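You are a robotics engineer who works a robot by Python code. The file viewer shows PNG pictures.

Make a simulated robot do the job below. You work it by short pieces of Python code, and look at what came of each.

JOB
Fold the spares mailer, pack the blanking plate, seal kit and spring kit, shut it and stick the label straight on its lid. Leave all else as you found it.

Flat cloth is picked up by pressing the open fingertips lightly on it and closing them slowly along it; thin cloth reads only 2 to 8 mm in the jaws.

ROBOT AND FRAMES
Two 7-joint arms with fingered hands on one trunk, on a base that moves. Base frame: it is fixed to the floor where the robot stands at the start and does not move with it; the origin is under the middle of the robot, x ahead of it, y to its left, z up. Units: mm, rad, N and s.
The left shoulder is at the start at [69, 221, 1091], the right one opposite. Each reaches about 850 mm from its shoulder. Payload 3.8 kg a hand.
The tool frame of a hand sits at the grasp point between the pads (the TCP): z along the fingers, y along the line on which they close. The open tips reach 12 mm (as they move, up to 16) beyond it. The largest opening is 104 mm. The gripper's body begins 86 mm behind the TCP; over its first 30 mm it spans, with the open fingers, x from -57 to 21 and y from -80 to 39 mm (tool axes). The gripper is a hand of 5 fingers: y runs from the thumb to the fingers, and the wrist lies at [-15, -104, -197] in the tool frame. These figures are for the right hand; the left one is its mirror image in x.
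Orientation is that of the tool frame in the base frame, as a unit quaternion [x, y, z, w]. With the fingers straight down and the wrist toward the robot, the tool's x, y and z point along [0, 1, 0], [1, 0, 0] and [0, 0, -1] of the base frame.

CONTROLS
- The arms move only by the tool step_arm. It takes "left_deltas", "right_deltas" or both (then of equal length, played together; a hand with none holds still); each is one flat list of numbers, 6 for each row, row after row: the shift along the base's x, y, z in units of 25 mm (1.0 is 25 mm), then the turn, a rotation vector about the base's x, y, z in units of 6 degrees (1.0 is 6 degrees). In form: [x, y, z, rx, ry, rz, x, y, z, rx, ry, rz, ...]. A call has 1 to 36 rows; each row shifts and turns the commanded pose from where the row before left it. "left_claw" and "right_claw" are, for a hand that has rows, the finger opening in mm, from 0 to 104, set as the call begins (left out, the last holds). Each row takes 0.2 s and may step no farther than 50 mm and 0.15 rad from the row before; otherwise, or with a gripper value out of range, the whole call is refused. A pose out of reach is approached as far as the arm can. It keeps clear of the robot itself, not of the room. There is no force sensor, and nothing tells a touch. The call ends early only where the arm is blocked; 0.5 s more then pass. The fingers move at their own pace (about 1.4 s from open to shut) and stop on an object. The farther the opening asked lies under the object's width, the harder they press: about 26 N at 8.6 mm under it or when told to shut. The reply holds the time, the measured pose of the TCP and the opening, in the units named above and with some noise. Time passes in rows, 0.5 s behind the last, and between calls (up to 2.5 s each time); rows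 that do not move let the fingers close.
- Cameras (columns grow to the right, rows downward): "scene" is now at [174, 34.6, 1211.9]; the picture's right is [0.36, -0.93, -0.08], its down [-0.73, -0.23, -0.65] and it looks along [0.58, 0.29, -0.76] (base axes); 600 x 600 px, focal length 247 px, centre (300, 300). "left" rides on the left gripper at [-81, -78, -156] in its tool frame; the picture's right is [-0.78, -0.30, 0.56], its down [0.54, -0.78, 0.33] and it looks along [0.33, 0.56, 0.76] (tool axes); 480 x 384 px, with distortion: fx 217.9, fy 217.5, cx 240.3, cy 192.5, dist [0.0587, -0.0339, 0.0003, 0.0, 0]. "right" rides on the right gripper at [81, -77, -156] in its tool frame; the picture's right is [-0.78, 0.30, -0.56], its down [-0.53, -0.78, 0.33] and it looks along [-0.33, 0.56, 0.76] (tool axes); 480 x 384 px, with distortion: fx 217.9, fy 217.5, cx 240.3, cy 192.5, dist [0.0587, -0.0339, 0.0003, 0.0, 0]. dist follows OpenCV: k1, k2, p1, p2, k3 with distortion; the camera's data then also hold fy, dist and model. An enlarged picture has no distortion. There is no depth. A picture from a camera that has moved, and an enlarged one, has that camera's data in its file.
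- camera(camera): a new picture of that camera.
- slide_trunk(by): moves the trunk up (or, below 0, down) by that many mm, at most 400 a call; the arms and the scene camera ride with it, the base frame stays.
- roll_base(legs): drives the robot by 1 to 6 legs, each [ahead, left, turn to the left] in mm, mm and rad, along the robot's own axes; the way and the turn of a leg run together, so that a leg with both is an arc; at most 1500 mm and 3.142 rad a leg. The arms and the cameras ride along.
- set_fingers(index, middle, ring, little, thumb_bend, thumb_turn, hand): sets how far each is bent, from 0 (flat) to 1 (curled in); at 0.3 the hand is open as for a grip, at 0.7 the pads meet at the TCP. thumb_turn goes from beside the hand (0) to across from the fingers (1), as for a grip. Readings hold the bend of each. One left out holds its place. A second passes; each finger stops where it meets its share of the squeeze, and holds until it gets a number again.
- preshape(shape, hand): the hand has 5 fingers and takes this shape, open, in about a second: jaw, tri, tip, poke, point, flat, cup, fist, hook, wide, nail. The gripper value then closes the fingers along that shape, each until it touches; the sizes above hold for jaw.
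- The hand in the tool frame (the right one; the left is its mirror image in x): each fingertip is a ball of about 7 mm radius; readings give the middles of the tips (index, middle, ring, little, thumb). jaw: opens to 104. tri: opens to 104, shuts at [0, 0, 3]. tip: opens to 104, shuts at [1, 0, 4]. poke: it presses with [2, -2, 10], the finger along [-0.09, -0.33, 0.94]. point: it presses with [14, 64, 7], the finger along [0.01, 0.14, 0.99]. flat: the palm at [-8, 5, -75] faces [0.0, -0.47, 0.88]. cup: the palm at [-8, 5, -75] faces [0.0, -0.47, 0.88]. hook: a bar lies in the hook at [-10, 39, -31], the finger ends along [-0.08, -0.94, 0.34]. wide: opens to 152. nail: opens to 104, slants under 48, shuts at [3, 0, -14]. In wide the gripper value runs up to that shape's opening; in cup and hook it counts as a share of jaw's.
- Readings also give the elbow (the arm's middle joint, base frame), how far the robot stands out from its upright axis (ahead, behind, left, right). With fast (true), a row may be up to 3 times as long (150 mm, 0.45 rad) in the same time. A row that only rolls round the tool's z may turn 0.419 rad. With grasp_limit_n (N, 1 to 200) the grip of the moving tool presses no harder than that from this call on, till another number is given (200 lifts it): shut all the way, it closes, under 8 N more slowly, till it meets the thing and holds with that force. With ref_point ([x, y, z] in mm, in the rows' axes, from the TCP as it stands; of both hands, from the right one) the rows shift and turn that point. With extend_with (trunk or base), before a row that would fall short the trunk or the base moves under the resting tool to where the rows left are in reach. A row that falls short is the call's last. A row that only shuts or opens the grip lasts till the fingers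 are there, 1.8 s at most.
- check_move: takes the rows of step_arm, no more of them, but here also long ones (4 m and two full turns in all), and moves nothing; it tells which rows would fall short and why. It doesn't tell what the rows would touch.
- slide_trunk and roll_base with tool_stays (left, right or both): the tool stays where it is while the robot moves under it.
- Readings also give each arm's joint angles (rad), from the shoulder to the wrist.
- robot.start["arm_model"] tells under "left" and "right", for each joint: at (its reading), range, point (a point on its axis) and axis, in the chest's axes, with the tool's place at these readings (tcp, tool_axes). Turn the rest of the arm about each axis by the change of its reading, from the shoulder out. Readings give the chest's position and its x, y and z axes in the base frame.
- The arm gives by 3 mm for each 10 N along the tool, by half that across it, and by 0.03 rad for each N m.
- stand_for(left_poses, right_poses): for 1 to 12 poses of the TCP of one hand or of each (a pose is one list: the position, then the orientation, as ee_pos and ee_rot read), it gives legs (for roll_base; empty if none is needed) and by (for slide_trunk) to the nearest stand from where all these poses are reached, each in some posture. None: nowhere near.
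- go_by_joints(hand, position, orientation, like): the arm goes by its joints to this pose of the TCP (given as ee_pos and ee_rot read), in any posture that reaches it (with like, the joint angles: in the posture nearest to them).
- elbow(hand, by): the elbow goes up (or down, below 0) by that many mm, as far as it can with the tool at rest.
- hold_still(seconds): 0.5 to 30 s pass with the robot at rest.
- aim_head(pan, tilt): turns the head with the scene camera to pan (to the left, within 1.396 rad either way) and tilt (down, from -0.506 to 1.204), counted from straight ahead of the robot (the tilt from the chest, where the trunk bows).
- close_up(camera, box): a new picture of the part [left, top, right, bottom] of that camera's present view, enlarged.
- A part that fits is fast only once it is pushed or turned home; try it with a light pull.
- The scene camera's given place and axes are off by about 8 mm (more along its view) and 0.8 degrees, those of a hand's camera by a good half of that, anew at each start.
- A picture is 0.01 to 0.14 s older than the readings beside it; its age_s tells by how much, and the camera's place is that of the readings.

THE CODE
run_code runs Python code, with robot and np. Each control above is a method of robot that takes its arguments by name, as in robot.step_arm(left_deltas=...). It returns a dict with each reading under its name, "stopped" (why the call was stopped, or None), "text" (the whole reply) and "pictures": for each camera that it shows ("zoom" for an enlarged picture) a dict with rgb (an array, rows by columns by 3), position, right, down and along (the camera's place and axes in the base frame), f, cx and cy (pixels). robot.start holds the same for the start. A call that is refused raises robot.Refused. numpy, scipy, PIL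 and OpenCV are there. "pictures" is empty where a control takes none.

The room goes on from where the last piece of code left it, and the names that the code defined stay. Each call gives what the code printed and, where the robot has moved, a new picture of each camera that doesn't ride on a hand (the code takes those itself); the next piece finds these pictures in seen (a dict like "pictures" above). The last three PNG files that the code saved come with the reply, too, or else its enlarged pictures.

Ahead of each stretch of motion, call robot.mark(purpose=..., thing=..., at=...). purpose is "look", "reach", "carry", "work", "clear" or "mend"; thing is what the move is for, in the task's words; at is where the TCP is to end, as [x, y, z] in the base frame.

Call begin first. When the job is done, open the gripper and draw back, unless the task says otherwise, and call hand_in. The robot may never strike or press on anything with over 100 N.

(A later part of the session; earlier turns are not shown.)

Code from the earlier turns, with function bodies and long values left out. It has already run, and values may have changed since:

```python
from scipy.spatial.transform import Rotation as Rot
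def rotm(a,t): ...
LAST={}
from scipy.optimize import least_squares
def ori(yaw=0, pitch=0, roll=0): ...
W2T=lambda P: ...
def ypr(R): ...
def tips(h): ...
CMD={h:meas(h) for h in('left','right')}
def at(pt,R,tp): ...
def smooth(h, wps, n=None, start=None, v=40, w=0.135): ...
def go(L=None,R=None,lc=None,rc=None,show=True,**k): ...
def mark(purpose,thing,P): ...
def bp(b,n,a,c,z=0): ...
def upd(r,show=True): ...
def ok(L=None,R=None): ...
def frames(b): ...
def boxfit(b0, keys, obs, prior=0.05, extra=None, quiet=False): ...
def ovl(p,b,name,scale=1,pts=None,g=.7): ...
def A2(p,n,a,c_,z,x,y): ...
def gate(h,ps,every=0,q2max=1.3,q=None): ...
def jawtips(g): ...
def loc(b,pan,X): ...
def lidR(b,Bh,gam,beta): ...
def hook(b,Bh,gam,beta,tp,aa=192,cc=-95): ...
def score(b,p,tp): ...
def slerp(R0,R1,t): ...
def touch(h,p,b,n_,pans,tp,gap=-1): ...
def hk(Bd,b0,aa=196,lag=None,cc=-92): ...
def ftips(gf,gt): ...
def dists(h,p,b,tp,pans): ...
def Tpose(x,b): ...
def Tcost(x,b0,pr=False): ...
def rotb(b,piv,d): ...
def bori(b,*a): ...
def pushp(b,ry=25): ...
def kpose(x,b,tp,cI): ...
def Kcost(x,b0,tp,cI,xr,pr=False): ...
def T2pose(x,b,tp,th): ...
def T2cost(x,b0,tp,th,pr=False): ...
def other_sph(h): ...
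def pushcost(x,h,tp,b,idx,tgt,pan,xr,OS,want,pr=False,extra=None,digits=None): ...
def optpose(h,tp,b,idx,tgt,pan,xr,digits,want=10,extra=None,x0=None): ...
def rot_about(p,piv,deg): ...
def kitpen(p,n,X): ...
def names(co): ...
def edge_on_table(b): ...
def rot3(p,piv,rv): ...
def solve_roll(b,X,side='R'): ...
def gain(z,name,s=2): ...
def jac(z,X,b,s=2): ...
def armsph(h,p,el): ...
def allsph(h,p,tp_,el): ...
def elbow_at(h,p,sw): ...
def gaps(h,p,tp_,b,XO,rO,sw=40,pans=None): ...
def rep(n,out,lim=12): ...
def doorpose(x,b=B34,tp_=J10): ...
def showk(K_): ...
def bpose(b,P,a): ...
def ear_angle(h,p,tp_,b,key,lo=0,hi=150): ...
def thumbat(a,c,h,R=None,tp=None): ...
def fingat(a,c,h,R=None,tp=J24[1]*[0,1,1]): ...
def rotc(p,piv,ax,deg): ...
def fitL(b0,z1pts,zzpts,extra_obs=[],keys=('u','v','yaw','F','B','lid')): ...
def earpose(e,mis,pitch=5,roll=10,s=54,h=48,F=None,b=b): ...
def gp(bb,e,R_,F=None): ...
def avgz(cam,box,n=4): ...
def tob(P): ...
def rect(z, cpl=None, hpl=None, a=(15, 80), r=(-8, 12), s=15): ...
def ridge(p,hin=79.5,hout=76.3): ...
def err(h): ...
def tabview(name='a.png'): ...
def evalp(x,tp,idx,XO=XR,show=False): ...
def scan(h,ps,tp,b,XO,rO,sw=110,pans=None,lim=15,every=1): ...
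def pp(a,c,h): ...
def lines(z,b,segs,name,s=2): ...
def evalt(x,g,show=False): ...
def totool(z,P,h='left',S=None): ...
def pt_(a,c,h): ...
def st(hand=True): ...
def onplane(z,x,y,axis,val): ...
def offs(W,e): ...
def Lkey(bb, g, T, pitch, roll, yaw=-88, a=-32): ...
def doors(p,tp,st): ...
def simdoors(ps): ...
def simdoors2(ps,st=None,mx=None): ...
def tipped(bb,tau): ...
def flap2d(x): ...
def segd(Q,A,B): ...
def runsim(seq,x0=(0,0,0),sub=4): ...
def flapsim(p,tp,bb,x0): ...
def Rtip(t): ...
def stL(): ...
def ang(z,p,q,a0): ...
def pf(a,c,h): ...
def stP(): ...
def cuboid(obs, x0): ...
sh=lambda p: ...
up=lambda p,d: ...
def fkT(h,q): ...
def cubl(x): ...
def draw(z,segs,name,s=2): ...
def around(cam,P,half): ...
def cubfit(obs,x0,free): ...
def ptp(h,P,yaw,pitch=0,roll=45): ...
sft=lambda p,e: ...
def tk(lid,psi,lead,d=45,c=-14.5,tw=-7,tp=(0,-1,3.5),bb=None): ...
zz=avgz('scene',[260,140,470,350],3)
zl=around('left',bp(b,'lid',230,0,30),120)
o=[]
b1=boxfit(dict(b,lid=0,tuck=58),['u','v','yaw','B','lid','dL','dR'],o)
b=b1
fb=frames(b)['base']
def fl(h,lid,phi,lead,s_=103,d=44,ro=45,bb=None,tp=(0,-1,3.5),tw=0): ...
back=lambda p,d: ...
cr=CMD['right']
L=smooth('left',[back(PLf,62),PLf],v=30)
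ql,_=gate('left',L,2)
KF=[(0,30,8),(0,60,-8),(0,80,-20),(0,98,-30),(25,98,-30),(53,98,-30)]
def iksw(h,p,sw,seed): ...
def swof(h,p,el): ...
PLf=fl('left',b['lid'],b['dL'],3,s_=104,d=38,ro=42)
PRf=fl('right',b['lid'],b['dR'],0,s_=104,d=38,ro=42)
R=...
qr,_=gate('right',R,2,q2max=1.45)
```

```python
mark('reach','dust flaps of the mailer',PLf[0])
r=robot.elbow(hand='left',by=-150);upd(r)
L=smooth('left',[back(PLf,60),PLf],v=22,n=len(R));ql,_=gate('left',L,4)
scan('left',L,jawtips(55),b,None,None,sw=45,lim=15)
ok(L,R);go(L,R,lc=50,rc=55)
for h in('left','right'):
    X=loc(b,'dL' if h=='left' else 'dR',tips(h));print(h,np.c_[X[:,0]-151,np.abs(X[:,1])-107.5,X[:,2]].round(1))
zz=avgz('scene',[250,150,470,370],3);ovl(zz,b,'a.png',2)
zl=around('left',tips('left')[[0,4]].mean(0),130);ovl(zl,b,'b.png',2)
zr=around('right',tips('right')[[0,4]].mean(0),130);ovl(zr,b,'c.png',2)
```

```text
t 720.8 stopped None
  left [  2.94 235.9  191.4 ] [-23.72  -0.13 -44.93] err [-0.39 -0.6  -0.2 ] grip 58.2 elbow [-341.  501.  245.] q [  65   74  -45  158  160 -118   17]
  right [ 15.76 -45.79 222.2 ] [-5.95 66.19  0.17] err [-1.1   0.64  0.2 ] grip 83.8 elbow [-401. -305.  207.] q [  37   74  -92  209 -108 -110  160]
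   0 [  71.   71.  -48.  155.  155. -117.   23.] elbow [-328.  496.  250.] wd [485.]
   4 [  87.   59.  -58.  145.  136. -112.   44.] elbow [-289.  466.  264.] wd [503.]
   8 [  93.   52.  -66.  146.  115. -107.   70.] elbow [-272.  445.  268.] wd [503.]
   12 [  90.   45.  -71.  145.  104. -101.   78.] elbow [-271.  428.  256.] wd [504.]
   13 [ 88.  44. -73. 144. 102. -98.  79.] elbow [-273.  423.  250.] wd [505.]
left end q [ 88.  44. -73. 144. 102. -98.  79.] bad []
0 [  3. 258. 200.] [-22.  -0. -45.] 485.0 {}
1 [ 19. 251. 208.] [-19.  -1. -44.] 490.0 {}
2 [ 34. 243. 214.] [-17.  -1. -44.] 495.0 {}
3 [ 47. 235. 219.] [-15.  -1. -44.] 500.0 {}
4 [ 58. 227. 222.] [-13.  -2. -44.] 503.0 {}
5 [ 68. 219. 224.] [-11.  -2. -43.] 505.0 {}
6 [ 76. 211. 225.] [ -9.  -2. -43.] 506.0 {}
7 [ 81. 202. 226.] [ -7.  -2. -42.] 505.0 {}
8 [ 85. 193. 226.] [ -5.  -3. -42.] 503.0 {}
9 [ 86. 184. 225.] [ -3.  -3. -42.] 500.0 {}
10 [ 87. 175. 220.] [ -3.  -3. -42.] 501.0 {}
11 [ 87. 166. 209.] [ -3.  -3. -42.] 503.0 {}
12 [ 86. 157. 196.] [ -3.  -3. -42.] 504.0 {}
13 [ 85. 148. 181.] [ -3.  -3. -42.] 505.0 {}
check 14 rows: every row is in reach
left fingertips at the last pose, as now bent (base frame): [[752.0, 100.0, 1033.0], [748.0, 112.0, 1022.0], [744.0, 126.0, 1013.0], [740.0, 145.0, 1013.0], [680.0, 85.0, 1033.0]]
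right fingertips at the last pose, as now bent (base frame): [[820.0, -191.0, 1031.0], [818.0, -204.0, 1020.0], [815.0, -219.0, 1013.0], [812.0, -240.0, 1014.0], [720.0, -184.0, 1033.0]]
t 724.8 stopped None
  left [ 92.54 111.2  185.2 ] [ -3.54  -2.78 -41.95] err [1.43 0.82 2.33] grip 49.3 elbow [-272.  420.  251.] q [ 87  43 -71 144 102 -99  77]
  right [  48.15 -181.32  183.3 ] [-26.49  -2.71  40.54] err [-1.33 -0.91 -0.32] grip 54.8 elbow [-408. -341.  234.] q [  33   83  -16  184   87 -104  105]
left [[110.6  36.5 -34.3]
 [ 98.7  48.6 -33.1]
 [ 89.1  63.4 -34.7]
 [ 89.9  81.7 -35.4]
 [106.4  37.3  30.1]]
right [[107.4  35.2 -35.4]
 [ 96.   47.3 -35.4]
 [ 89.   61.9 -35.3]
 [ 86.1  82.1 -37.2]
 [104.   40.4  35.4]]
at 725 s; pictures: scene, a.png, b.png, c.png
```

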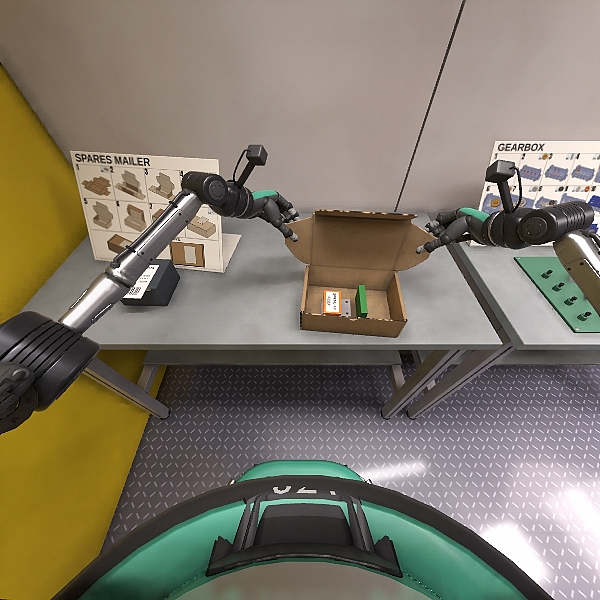

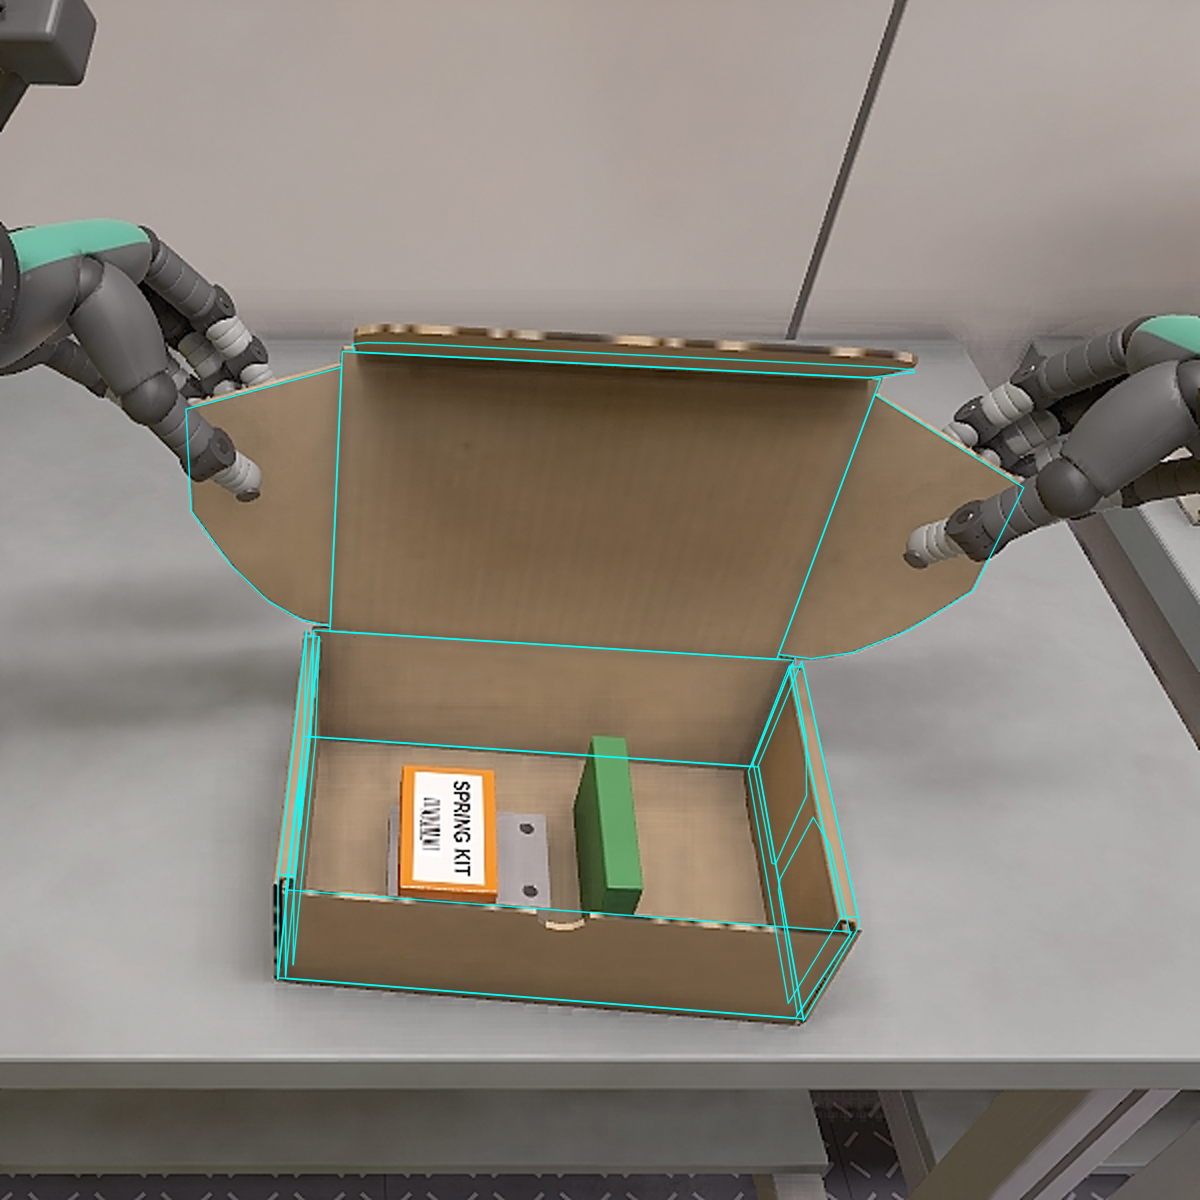

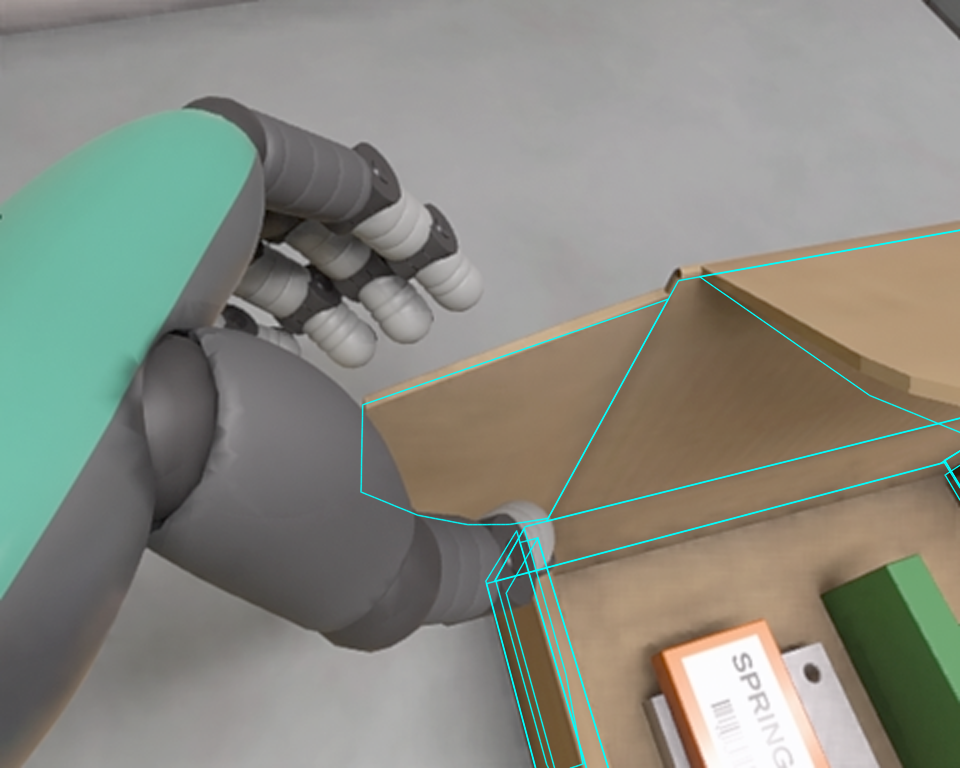

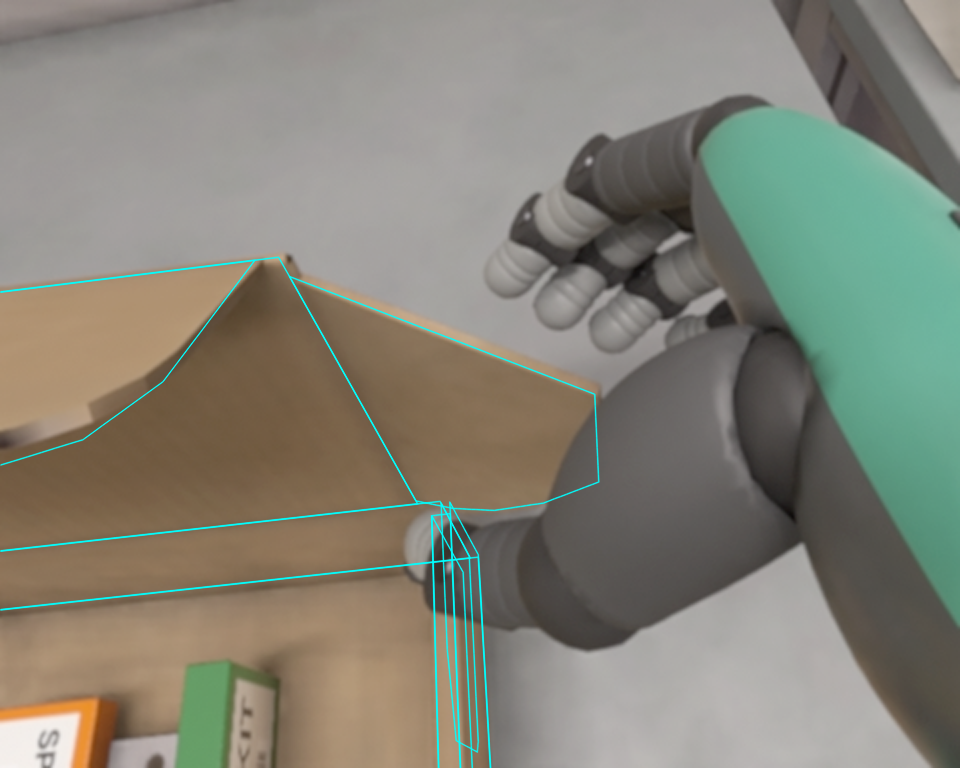

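```python
b['tuck']=53
EO={'left':np.array([-1.4,-.8,-2.3]),'right':np.array([2.,.7,.3])}
F_=lambda h,*k,**kw:sft(fl(h,*k,**{**dict(s_=104,d=38,ro=42),**kw}),EO[h])
pl=F_('left',b['lid'],b['dL'],3);pr=F_('right',b['lid'],b['dR'],0)
mark('work','dust flaps of the mailer',fl('left',0,92,-26)[0])
go([pl],[pr],show=False);go([pl],[pr],lc=0,rc=0,grasp_limit_n=26,show=False)
def stF(bb=None):
    bb=bb or b
    for h in('left','right'):
        X=loc(bb,'dL' if h=='left' else 'dR',tips(h));print(h,np.c_[X[:,0]-151,np.abs(X[:,1])-107.5,X[:,2]].round(1).tolist(),LAST[h+'_grip_width'])
stF()
L=smooth('left',[F_('left',-1,20,10),F_('left',0,45,4)],w=.09,n=10);R=smooth('right',[F_('right',-1,30,6),F_('right',0,45,4)],w=.09,n=len(L))
go(L,R);bb=dict(b,lid=0,dL=45,dR=45);stF(bb)
zz=avgz('scene',[250,150,470,370],3);ovl(zz,bb,'a.png',2)
zl=around('left',tips('left')[[0,4]].mean(0),130);ovl(zl,bb,'b.png',2)
zr=around('right',tips('right')[[0,4]].mean(0),130);ovl(zr,bb,'c.png',2)
```

```text
left [[106.4, 32.0, -4.0], [96.9, 45.3, -3.5], [85.7, 60.2, -0.9], [86.0, 80.1, 0.7], [104.7, 37.5, 8.6]] 0.1
right [[108.2, 32.7, -6.8], [97.8, 44.9, -5.1], [88.4, 59.1, -4.1], [88.0, 78.9, -4.1], [106.9, 36.7, 5.5]] 0.4
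t 731.8 stopped None
  left [ 56.75 102.11 183.9 ] [ 43.68  -0.88 -41.08] err [0.24 0.78 2.47] grip 0.1 elbow [-301.  376.  202.] q [  70   28  -82  182   -2 -146  186]
  right [  33.46 -168.67  184.2 ] [-54.04  -0.77  40.74] err [-1.8   0.7   0.17] grip 0.4 elbow [-411. -299.  195.] q [  27   67  -22  208   21 -133  165]
left [[107.1, 34.4, -3.1], [97.7, 48.0, -4.9], [88.9, 61.2, -4.4], [87.4, 81.8, 0.6], [105.3, 39.3, 7.9]] 0.1
right [[107.7, 33.4, -4.5], [96.8, 45.3, -3.3], [89.3, 59.9, -2.1], [87.6, 79.3, 1.3], [106.4, 36.6, 8.1]] 0.4
at 732 s; pictures: scene, a.png, b.png, c.png
```

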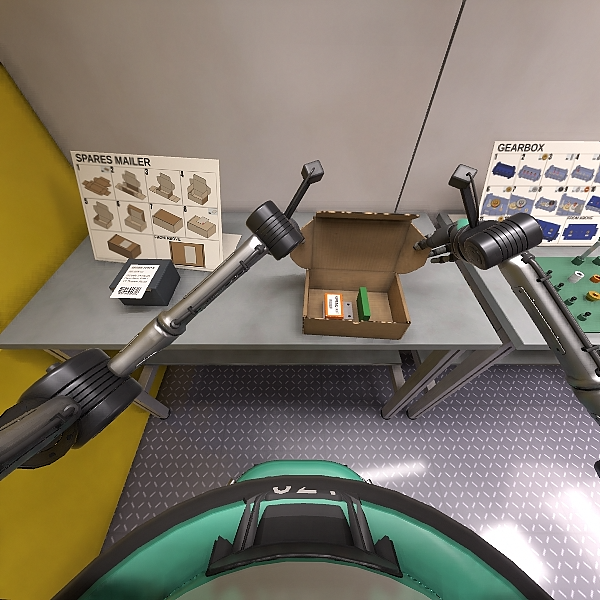

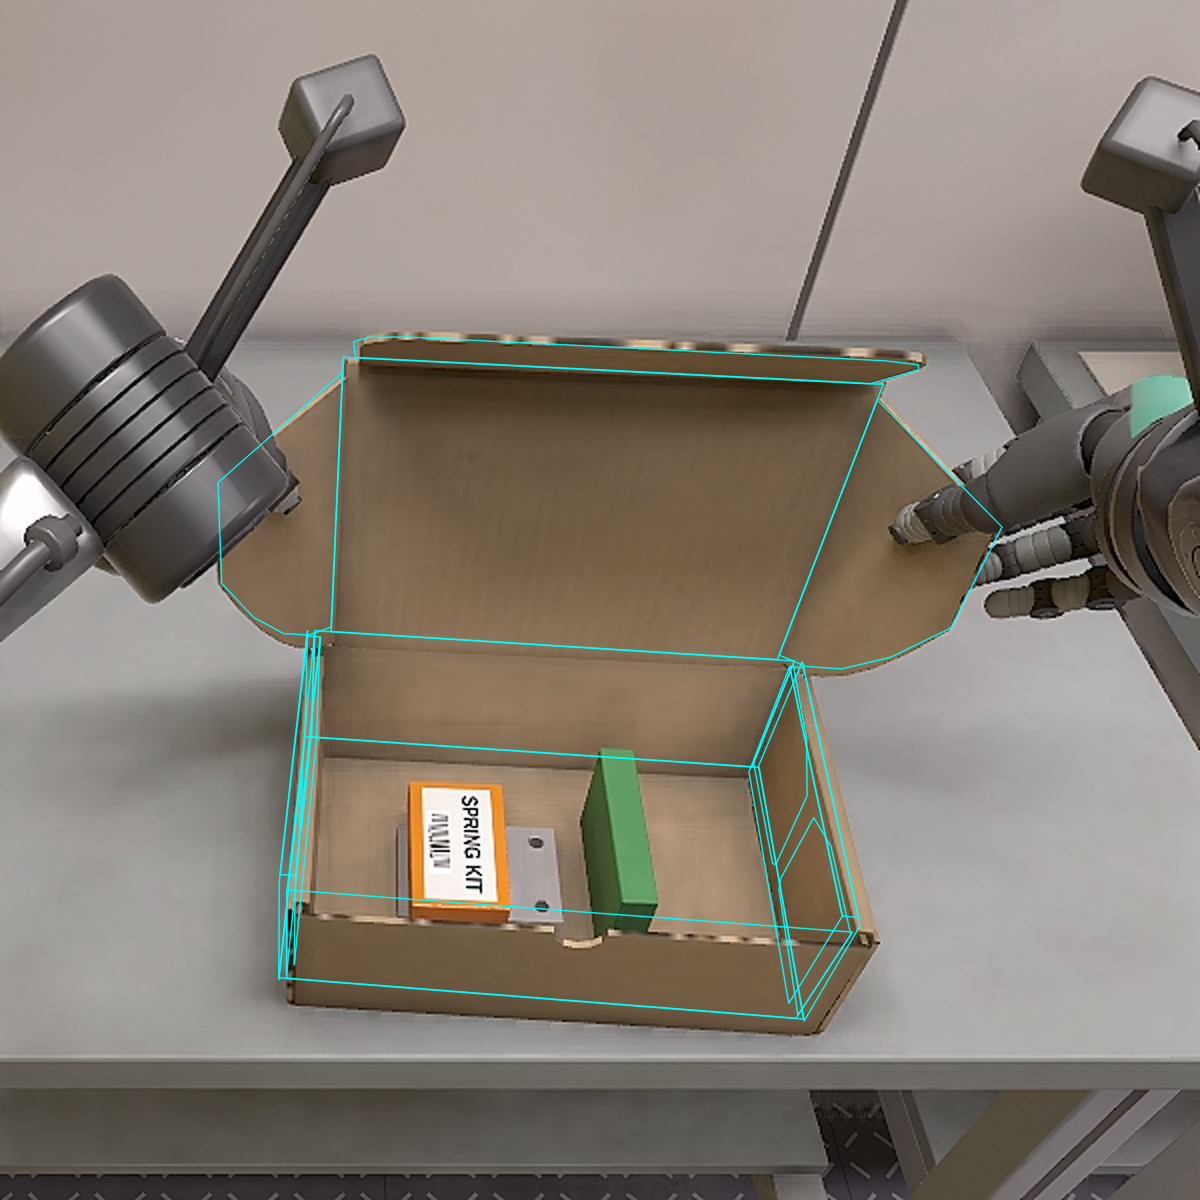

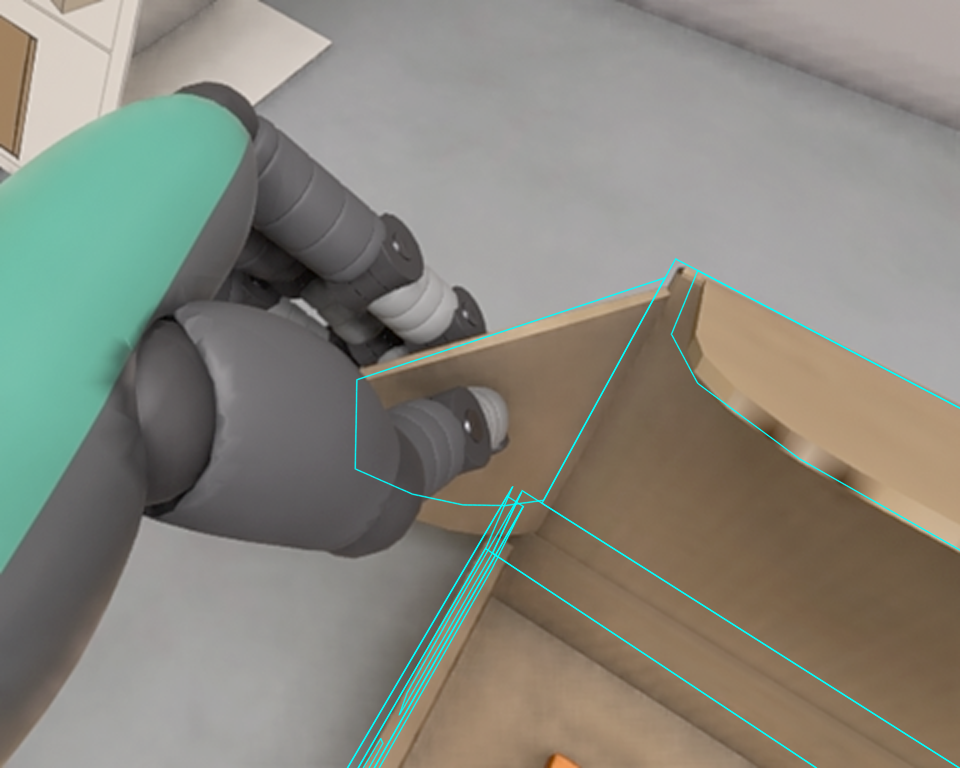

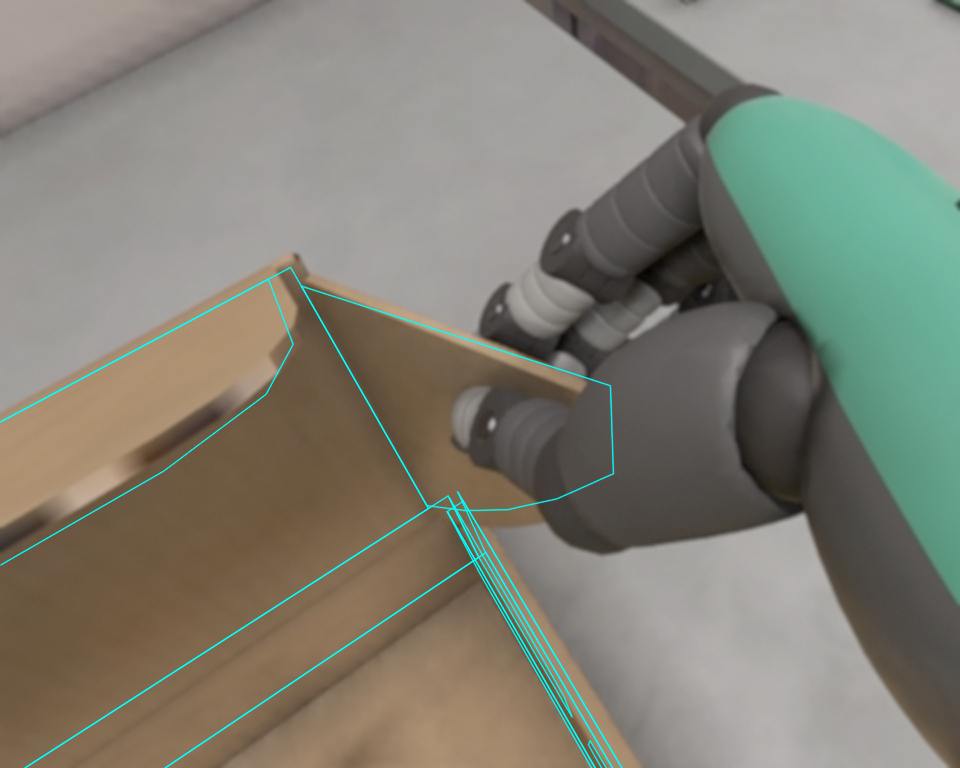

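```python
o=[]
A2(zz,'lid',299,107.5,0,348,362);A2(zz,'lid',299,-107.5,0,886,385)
A2(zz,'oL',-77,119,-1.3,289,1003);A2(zz,'oR',-77,-119,-1.3,818,1035);A2(zz,'oL',-77,194.5,0,289,910);A2(zz,'oR',-77,-194.5,0,878,941)
A2(zz,'base',74.6,111,1.4,326,757);A2(zz,'base',74.6,-111,1.4,749,777);A2(zz,'dL',216,173.5,0,222,596);A2(zz,'dR',216,-173.5,0,950,632)
A2(zl,'lid',299,107.5,0,681,272);A2(zl,'dL',268,173.5,0,360,373);A2(zl,'base',74.6,111,1.4,494,598);A2(zl,'lid',151,107.5,0,538,533)
A2(zr,'lid',299,-107.5,0,297,259);A2(zr,'dR',292,-107.5,0,304,277);A2(zr,'base',74.6,-111,1.4,484,580)
b1=boxfit(dict(b,lid=-3,dL=48,dR=48),['u','v','yaw','B','lid','dL','dR'],o);ovl(zz,b1,'a.png',2);stF(b1);ovl(zr,b1,'c.png',2)
```

```text
{'u': -17.1, 'v': -32.3, 'yaw': -4.0, 'B': 86.6, 'lid': -1.0, 'dL': 39.8, 'dR': 51.8}
res [0.5 1.4 1.6 2.4 1.4 0.5 1.8 1.3 6.1 0.6 0.1 3.6 3.7 1.8 1.5 1.9 1.1]
left [[106.7, 33.5, -5.3], [96.9, 46.9, -6.5], [87.6, 59.7, -5.5], [85.2, 79.9, 0.9], [104.3, 37.6, 5.9]] 0.1
right [[107.0, 31.6, -5.9], [95.6, 43.1, -6.2], [87.5, 57.4, -6.6], [84.9, 77.0, -5.3], [105.1, 35.9, 6.2]] 0.4
at 732 s; pictures: a.png, c.png
```

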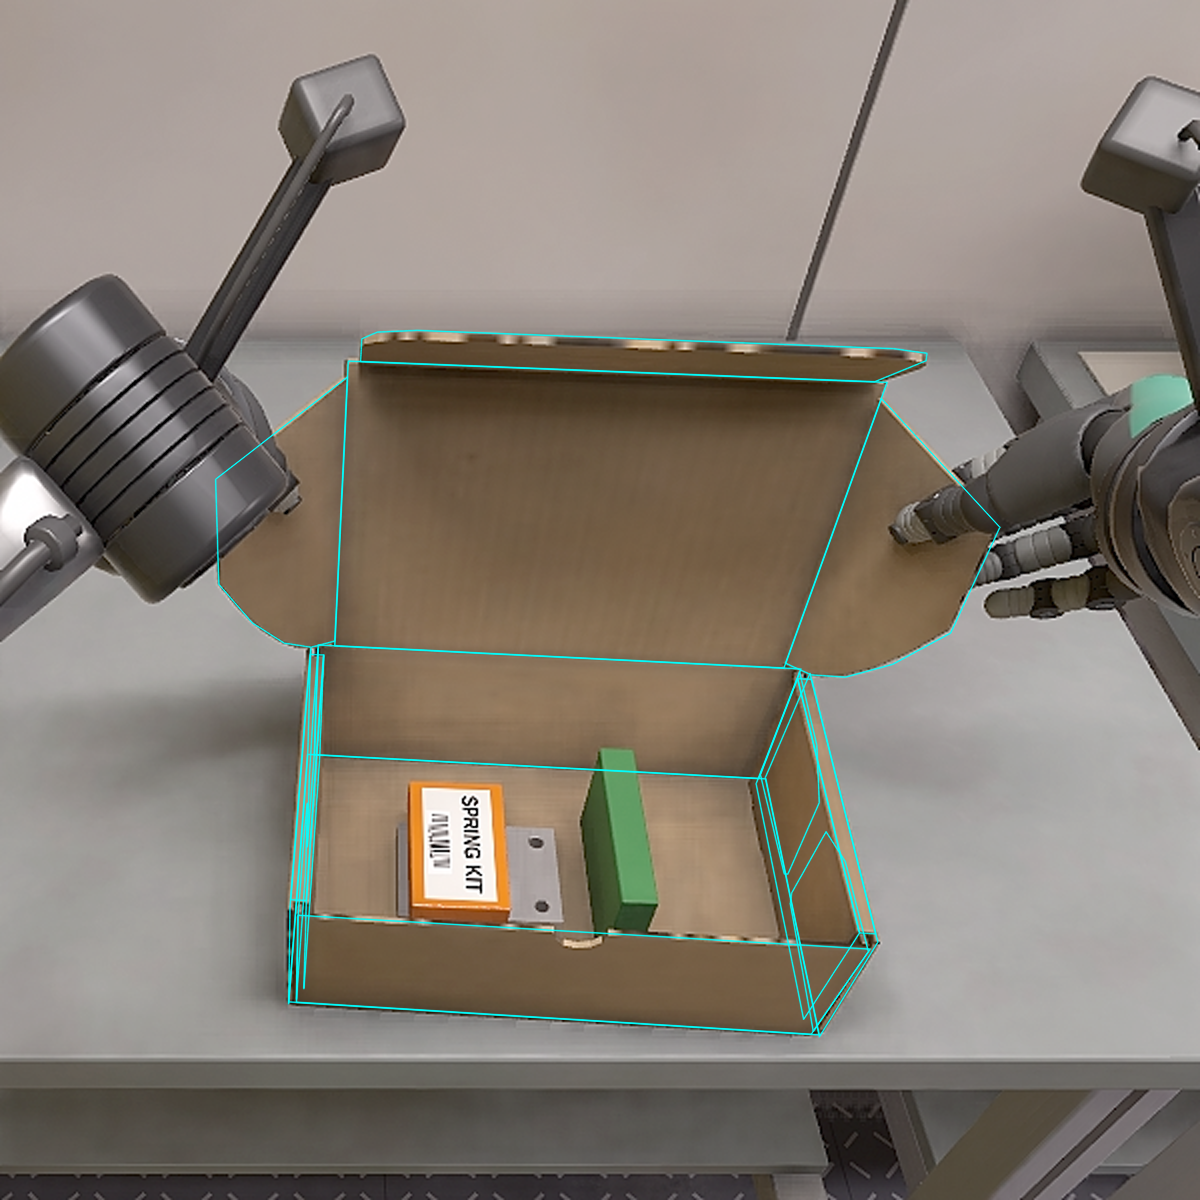

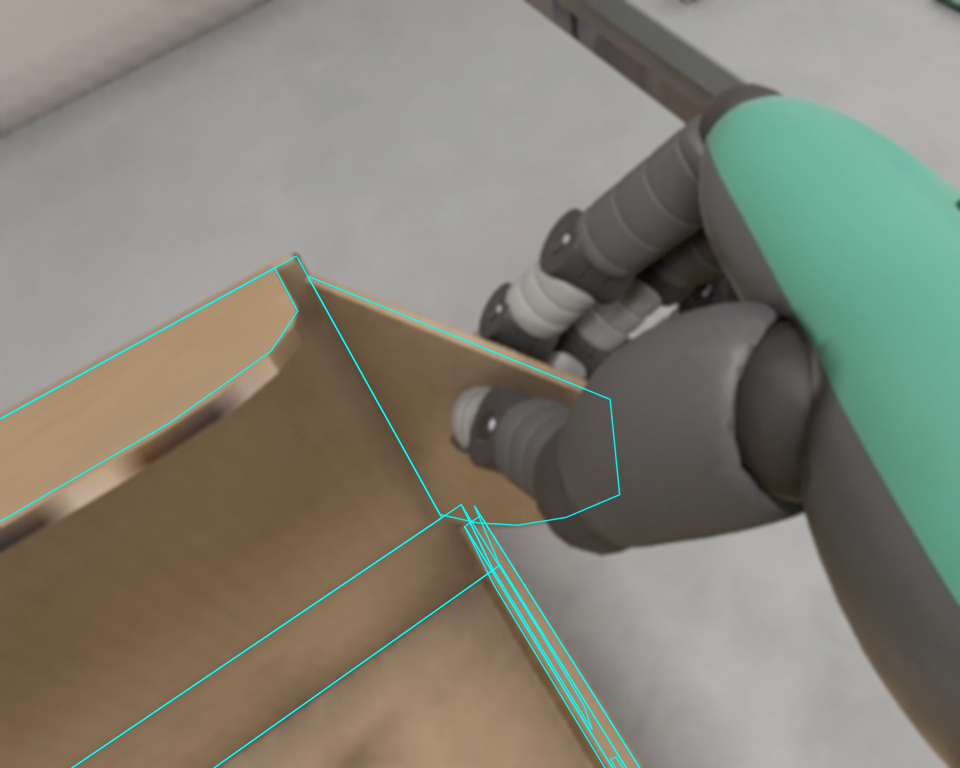

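```python
b=dict(b1);EO={'left':np.array([-.3,-.8,-2.4]),'right':np.array([1.8,-.5,-.2])}
SD={'left':(104.5,37),'right':(105,35.5)}
def F_(h,bb,lid,phi,lead,ro=41): return sft(fl(h,lid,phi,lead,s_=SD[h][0],d=SD[h][1],ro=ro,bb=bb,tp=(0,0,3.5)),EO[h])
for h,ph,ld in(('left',39.8,8),('right',51.8,-2)):
    p=F_(h,b,-1,ph,ld);print(p[0]-CMD[h][0],ypr(p[1]),ypr(CMD[h][1]))
bA=dict(b,u=-7,yaw=-3.2);bB=dict(b,u=3,yaw=-2.5)
L=smooth('left',[F_('left',bA,0,68,-6),F_('left',bB,1,93,-25)],w=.06,v=7);R=smooth('right',[F_('right',bA,0,72,-12),F_('right',bB,1,93,-27)],w=.06,v=7,n=len(L));L=smooth('left',[F_('left',bA,0,68,-6),F_('left',bB,1,93,-25)],n=len(R),w=.06,v=7)
gate('left',L,3);gate('right',R,3);print(len(L),len(R))
bb=dict(bB,lid=1,dL=93,dR=93);n_,XR,rR=allsph('right',R[-1],jawtips(0),elbow_at('right',R[-1],40));scan('left',L[-1:],jawtips(0),bb,XR,rR,sw=45,lim=60,pans=['lid','tuck','sL','F'])
ok(L,R);go(L,R);stF(bb)
zz=avgz('scene',[250,150,470,370],3);ovl(zz,bb,'a.png',2)
zl=around('left',tips('left')[[0,4]].mean(0),160);ovl(zl,bb,'b.png',2)
zr=around('right',tips('right')[[0,4]].mean(0),160);ovl(zr,bb,'c.png',2)
```

```text
[-1.23 -1.77  1.3 ] [ 43.87  -2.92 -37.77] [ 43.83  -0.91 -40.95]
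[-0.86  1.78  1.73] [-53.89  -2.81  37.67] [-54.18  -0.91  40.95]
   0 [  70.   24.  -83.  180.   -7. -152.  190.] elbow [-300.  365.  201.] wd [433.]
   3 [  74.   13.  -87.  171.  -18. -168.  200.] elbow [-290.  330.  205.] wd [452.]
   6 [  78.   -0.  -90.  157.  -29. -178.  212.] elbow [-282.  292.  214.] wd [482.]
left end q [  78.   -0.  -90.  157.  -29. -178.  212.] bad []
   0 [  30.   64.  -25.  207.   16. -138.  168.] elbow [-404. -294.  193.] wd [370.]
   3 [  39.   56.  -34.  203.    4. -154.  176.] elbow [-380. -273.  189.] wd [378.]
   6 [  44.   49.  -40.  199.   -8. -160.  183.] elbow [-366. -254.  185.] wd [389.]
right end q [  44.   49.  -40.  199.   -8. -160.  183.] bad []
7 7
0 [ 50. 105. 181.] [ 66.  -1. -39.] 482.0 {'lid': ('indextip', 21.6), 'tuck': ('thenar', 31.6), 'other': ('cam', 31.1)}
check 7 rows: every row is in reach
left fingertips at the last pose, as now bent (base frame): [[699.0, 50.0, 1034.0], [686.0, 53.0, 1024.0], [672.0, 56.0, 1016.0], [651.0, 54.0, 1016.0], [692.0, 40.0, 1032.0]]
right fingertips at the last pose, as now bent (base frame): [[762.0, -155.0, 1034.0], [753.0, -163.0, 1024.0], [740.0, -172.0, 1018.0], [724.0, -183.0, 1017.0], [751.0, -148.0, 1034.0]]
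t 733.7 stopped None
  left [ 51.98  73.09 185.9 ] [ 66.09  -0.67 -38.97] err [-1.06  1.91  3.27] grip 0.1 elbow [-284.  291.  213.] q [  78    0  -90  157  -30 -179  212]
  right [  44.86 -147.74  186.7 ] [-69.53  -0.42  38.71] err [-2.53 -6.36  1.44] grip 0.4 elbow [-365. -255.  188.] q [  44   50  -40  200   -8 -162  184]
left [[108.2, 31.2, -3.7], [98.0, 45.5, -7.5], [91.7, 58.5, -14.3], [89.3, 76.8, -21.1], [108.1, 40.0, 5.8]] 0.1
right [[107.5, 28.5, -11.3], [99.9, 42.1, -13.4], [91.4, 56.8, -16.5], [90.0, 73.2, -27.1], [108.6, 38.6, -0.7]] 0.4
at 734 s; pictures: scene, a.png, b.png, c.png
```

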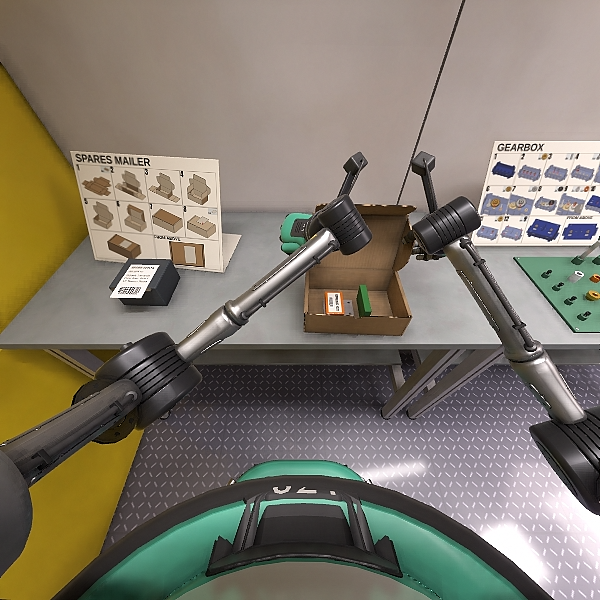

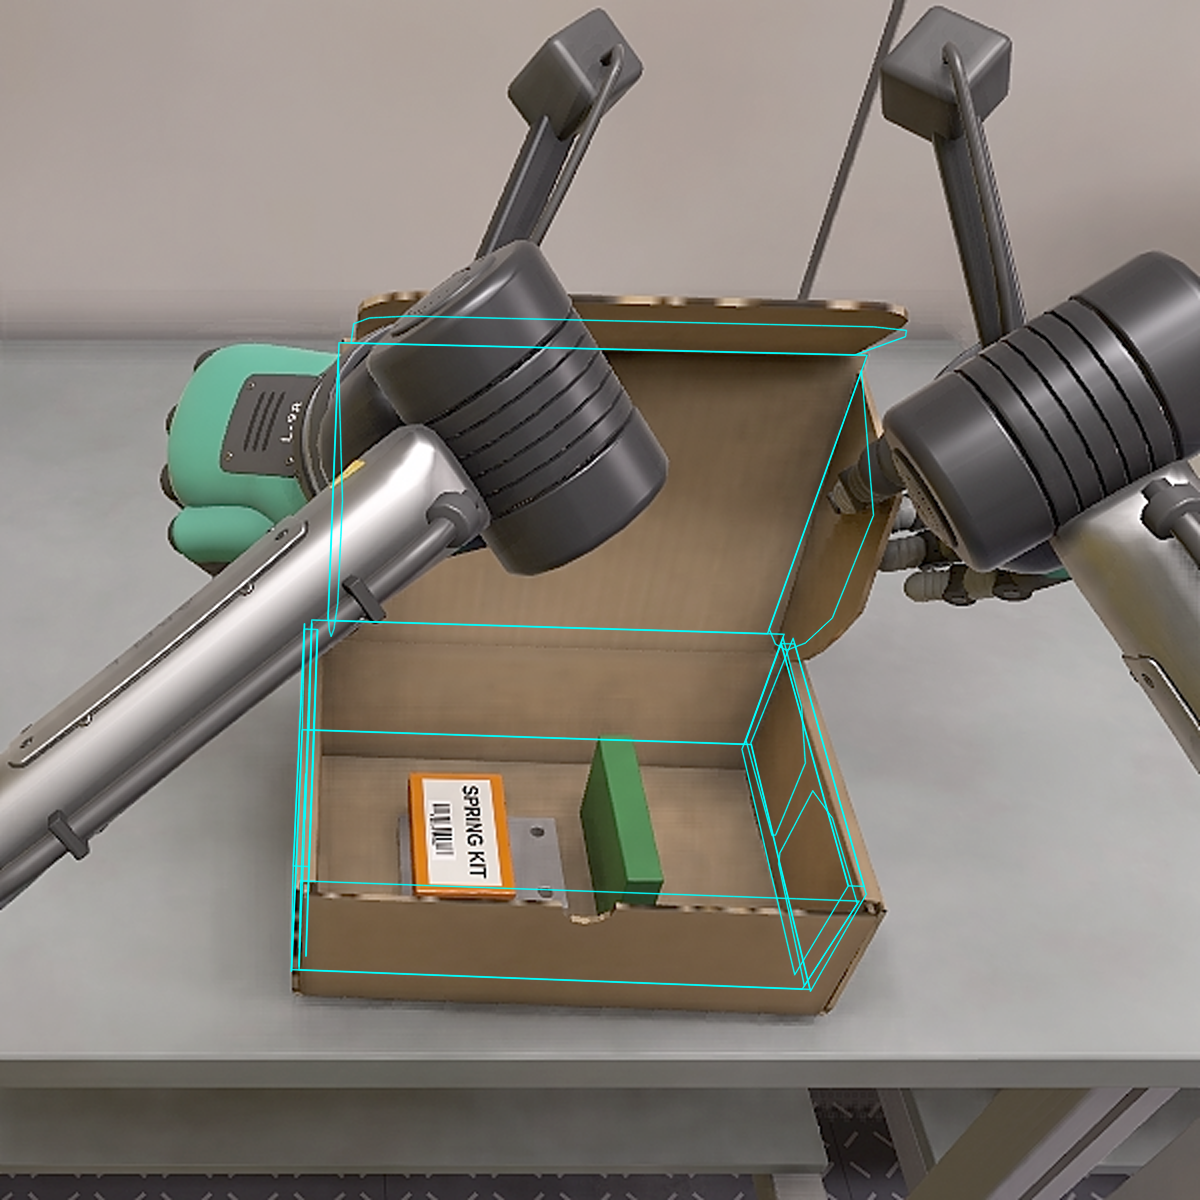

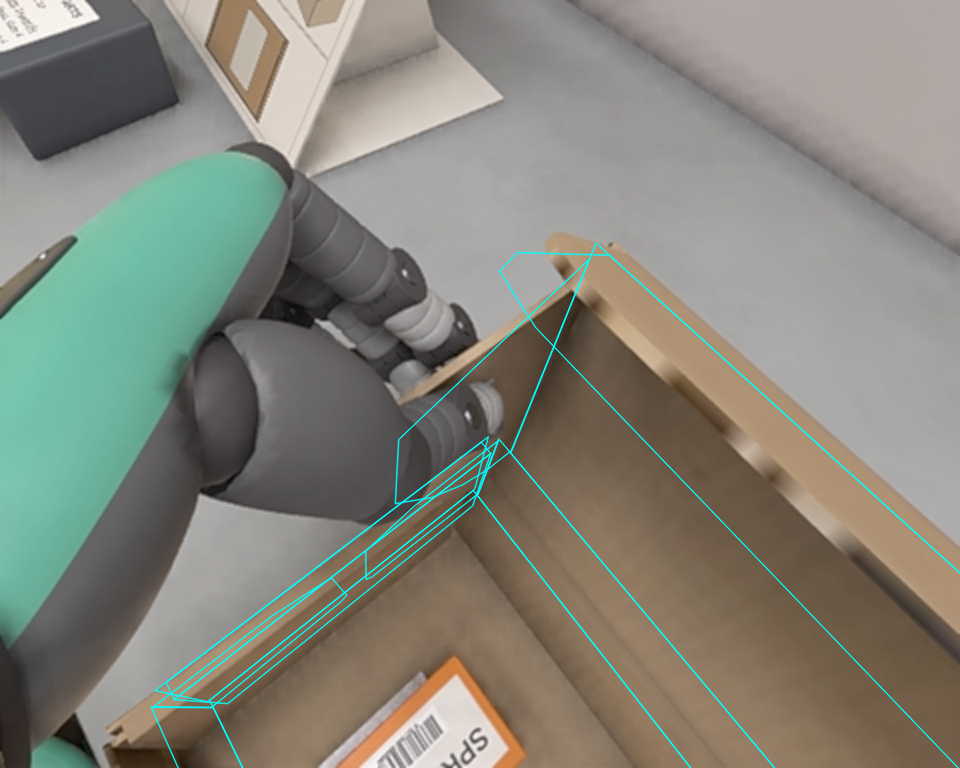

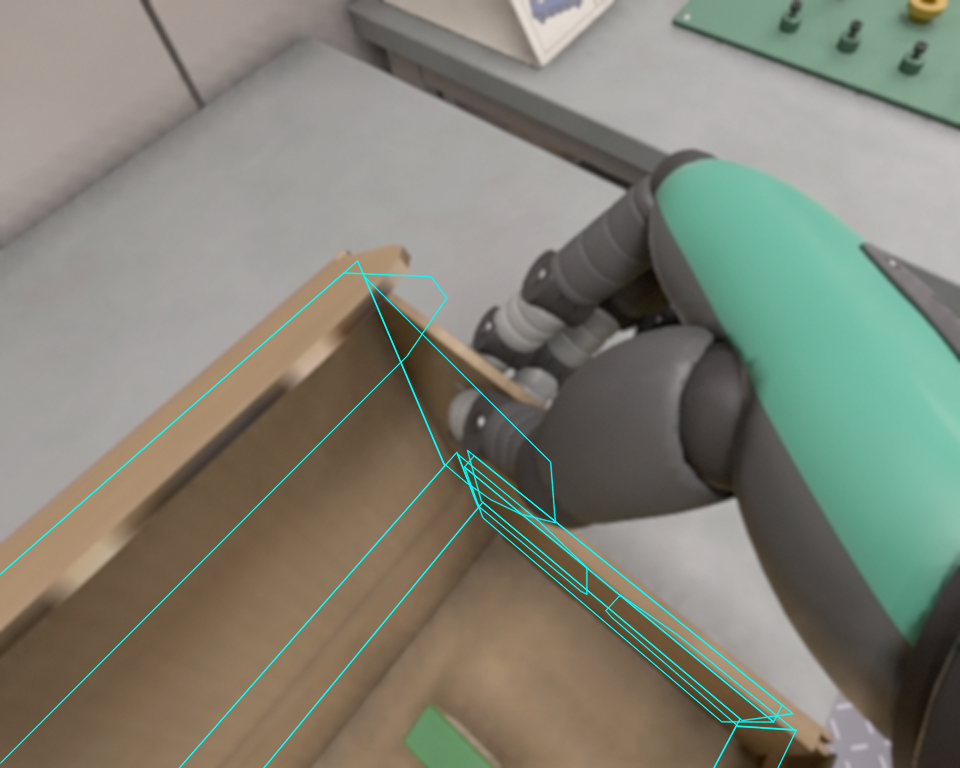

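```python
o=[]
A2(zz,'lid',299,-107.5,0,868,358);A2(zz,'oL',-77,119,-1.3,293,996);A2(zz,'oR',-77,-119,-1.3,824,1015);A2(zz,'oL',-77,194.5,0,292,892);A2(zz,'oR',-77,-194.5,0,884,908)
A2(zz,'base',74.6,111,1.4,323,756);A2(zz,'base',74.6,-111,1.4,744,768);A2(zz,'dR',216,-173.5,0,862,613);A2(zz,'lid',151,-107.5,0,780,652)
A2(zl,'lid',299,107.5,0,613,245);A2(zl,'base',74.6,111,1.4,455,531);A2(zl,'oL',-77,194.5,0,110,727)
A2(zr,'lid',299,-107.5,0,346,254);A2(zr,'base',74.6,-111,1.4,494,535);A2(zr,'oR',-77,-194.5,0,826,733)
def ex(bb): # fingertips lie on the flaps
    r_=[]
    for h,k in(('left','dL'),('right','dR')):
        z=loc(bb,k,tips(h))[:,2];r_+=[(z[:2].mean()+z[4])/2*2]
    return np.array(r_)
b1=boxfit(dict(bB,lid=-3,dL=85,dR=80,tilt=3),['u','v','yaw','tilt','B','lid','dL','dR'],o,extra=ex);ovl(zz,b1,'a.png',2);stF(b1);ovl(zr,b1,'c.png',2);ovl(zl,b1,'b.png',2);err('left');err('right')
```

```text
{'u': -14.0, 'v': -33.5, 'yaw': -2.1, 'tilt': 2.6, 'B': 86.4, 'lid': -3.3, 'dL': 91.0, 'dR': 85.9}
res [3.2 0.3 3.5 2.8 0.9 2.1 0.7 1.  2.5 2.4 2.4 0.6 1.3 3.  5.6]
left [[106.0, 30.7, -4.0], [94.2, 43.8, -7.4], [86.2, 56.1, -13.8], [81.6, 74.1, -20.1], [104.9, 39.2, 5.7]] 0.1
right [[105.4, 30.5, -6.2], [96.2, 43.2, -6.6], [85.8, 57.0, -7.9], [82.4, 74.3, -16.2], [105.3, 39.2, 5.6]] 0.4
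left TCP [ 52.   73.1 185.9] ypr [ 66.1  -0.7 -39. ] err [-1.1  1.9  3.3] rot err (u,v,w) [ 0.1 -0.2  0.6] w 0.1
right TCP [  44.9 -147.7  186.7] ypr [-69.5  -0.4  38.7] err [-2.5 -6.4  1.4] rot err (u,v,w) [-0.6 -0.1 -1. ] w 0.4
at 734 s; pictures: a.png, c.png, b.png
```

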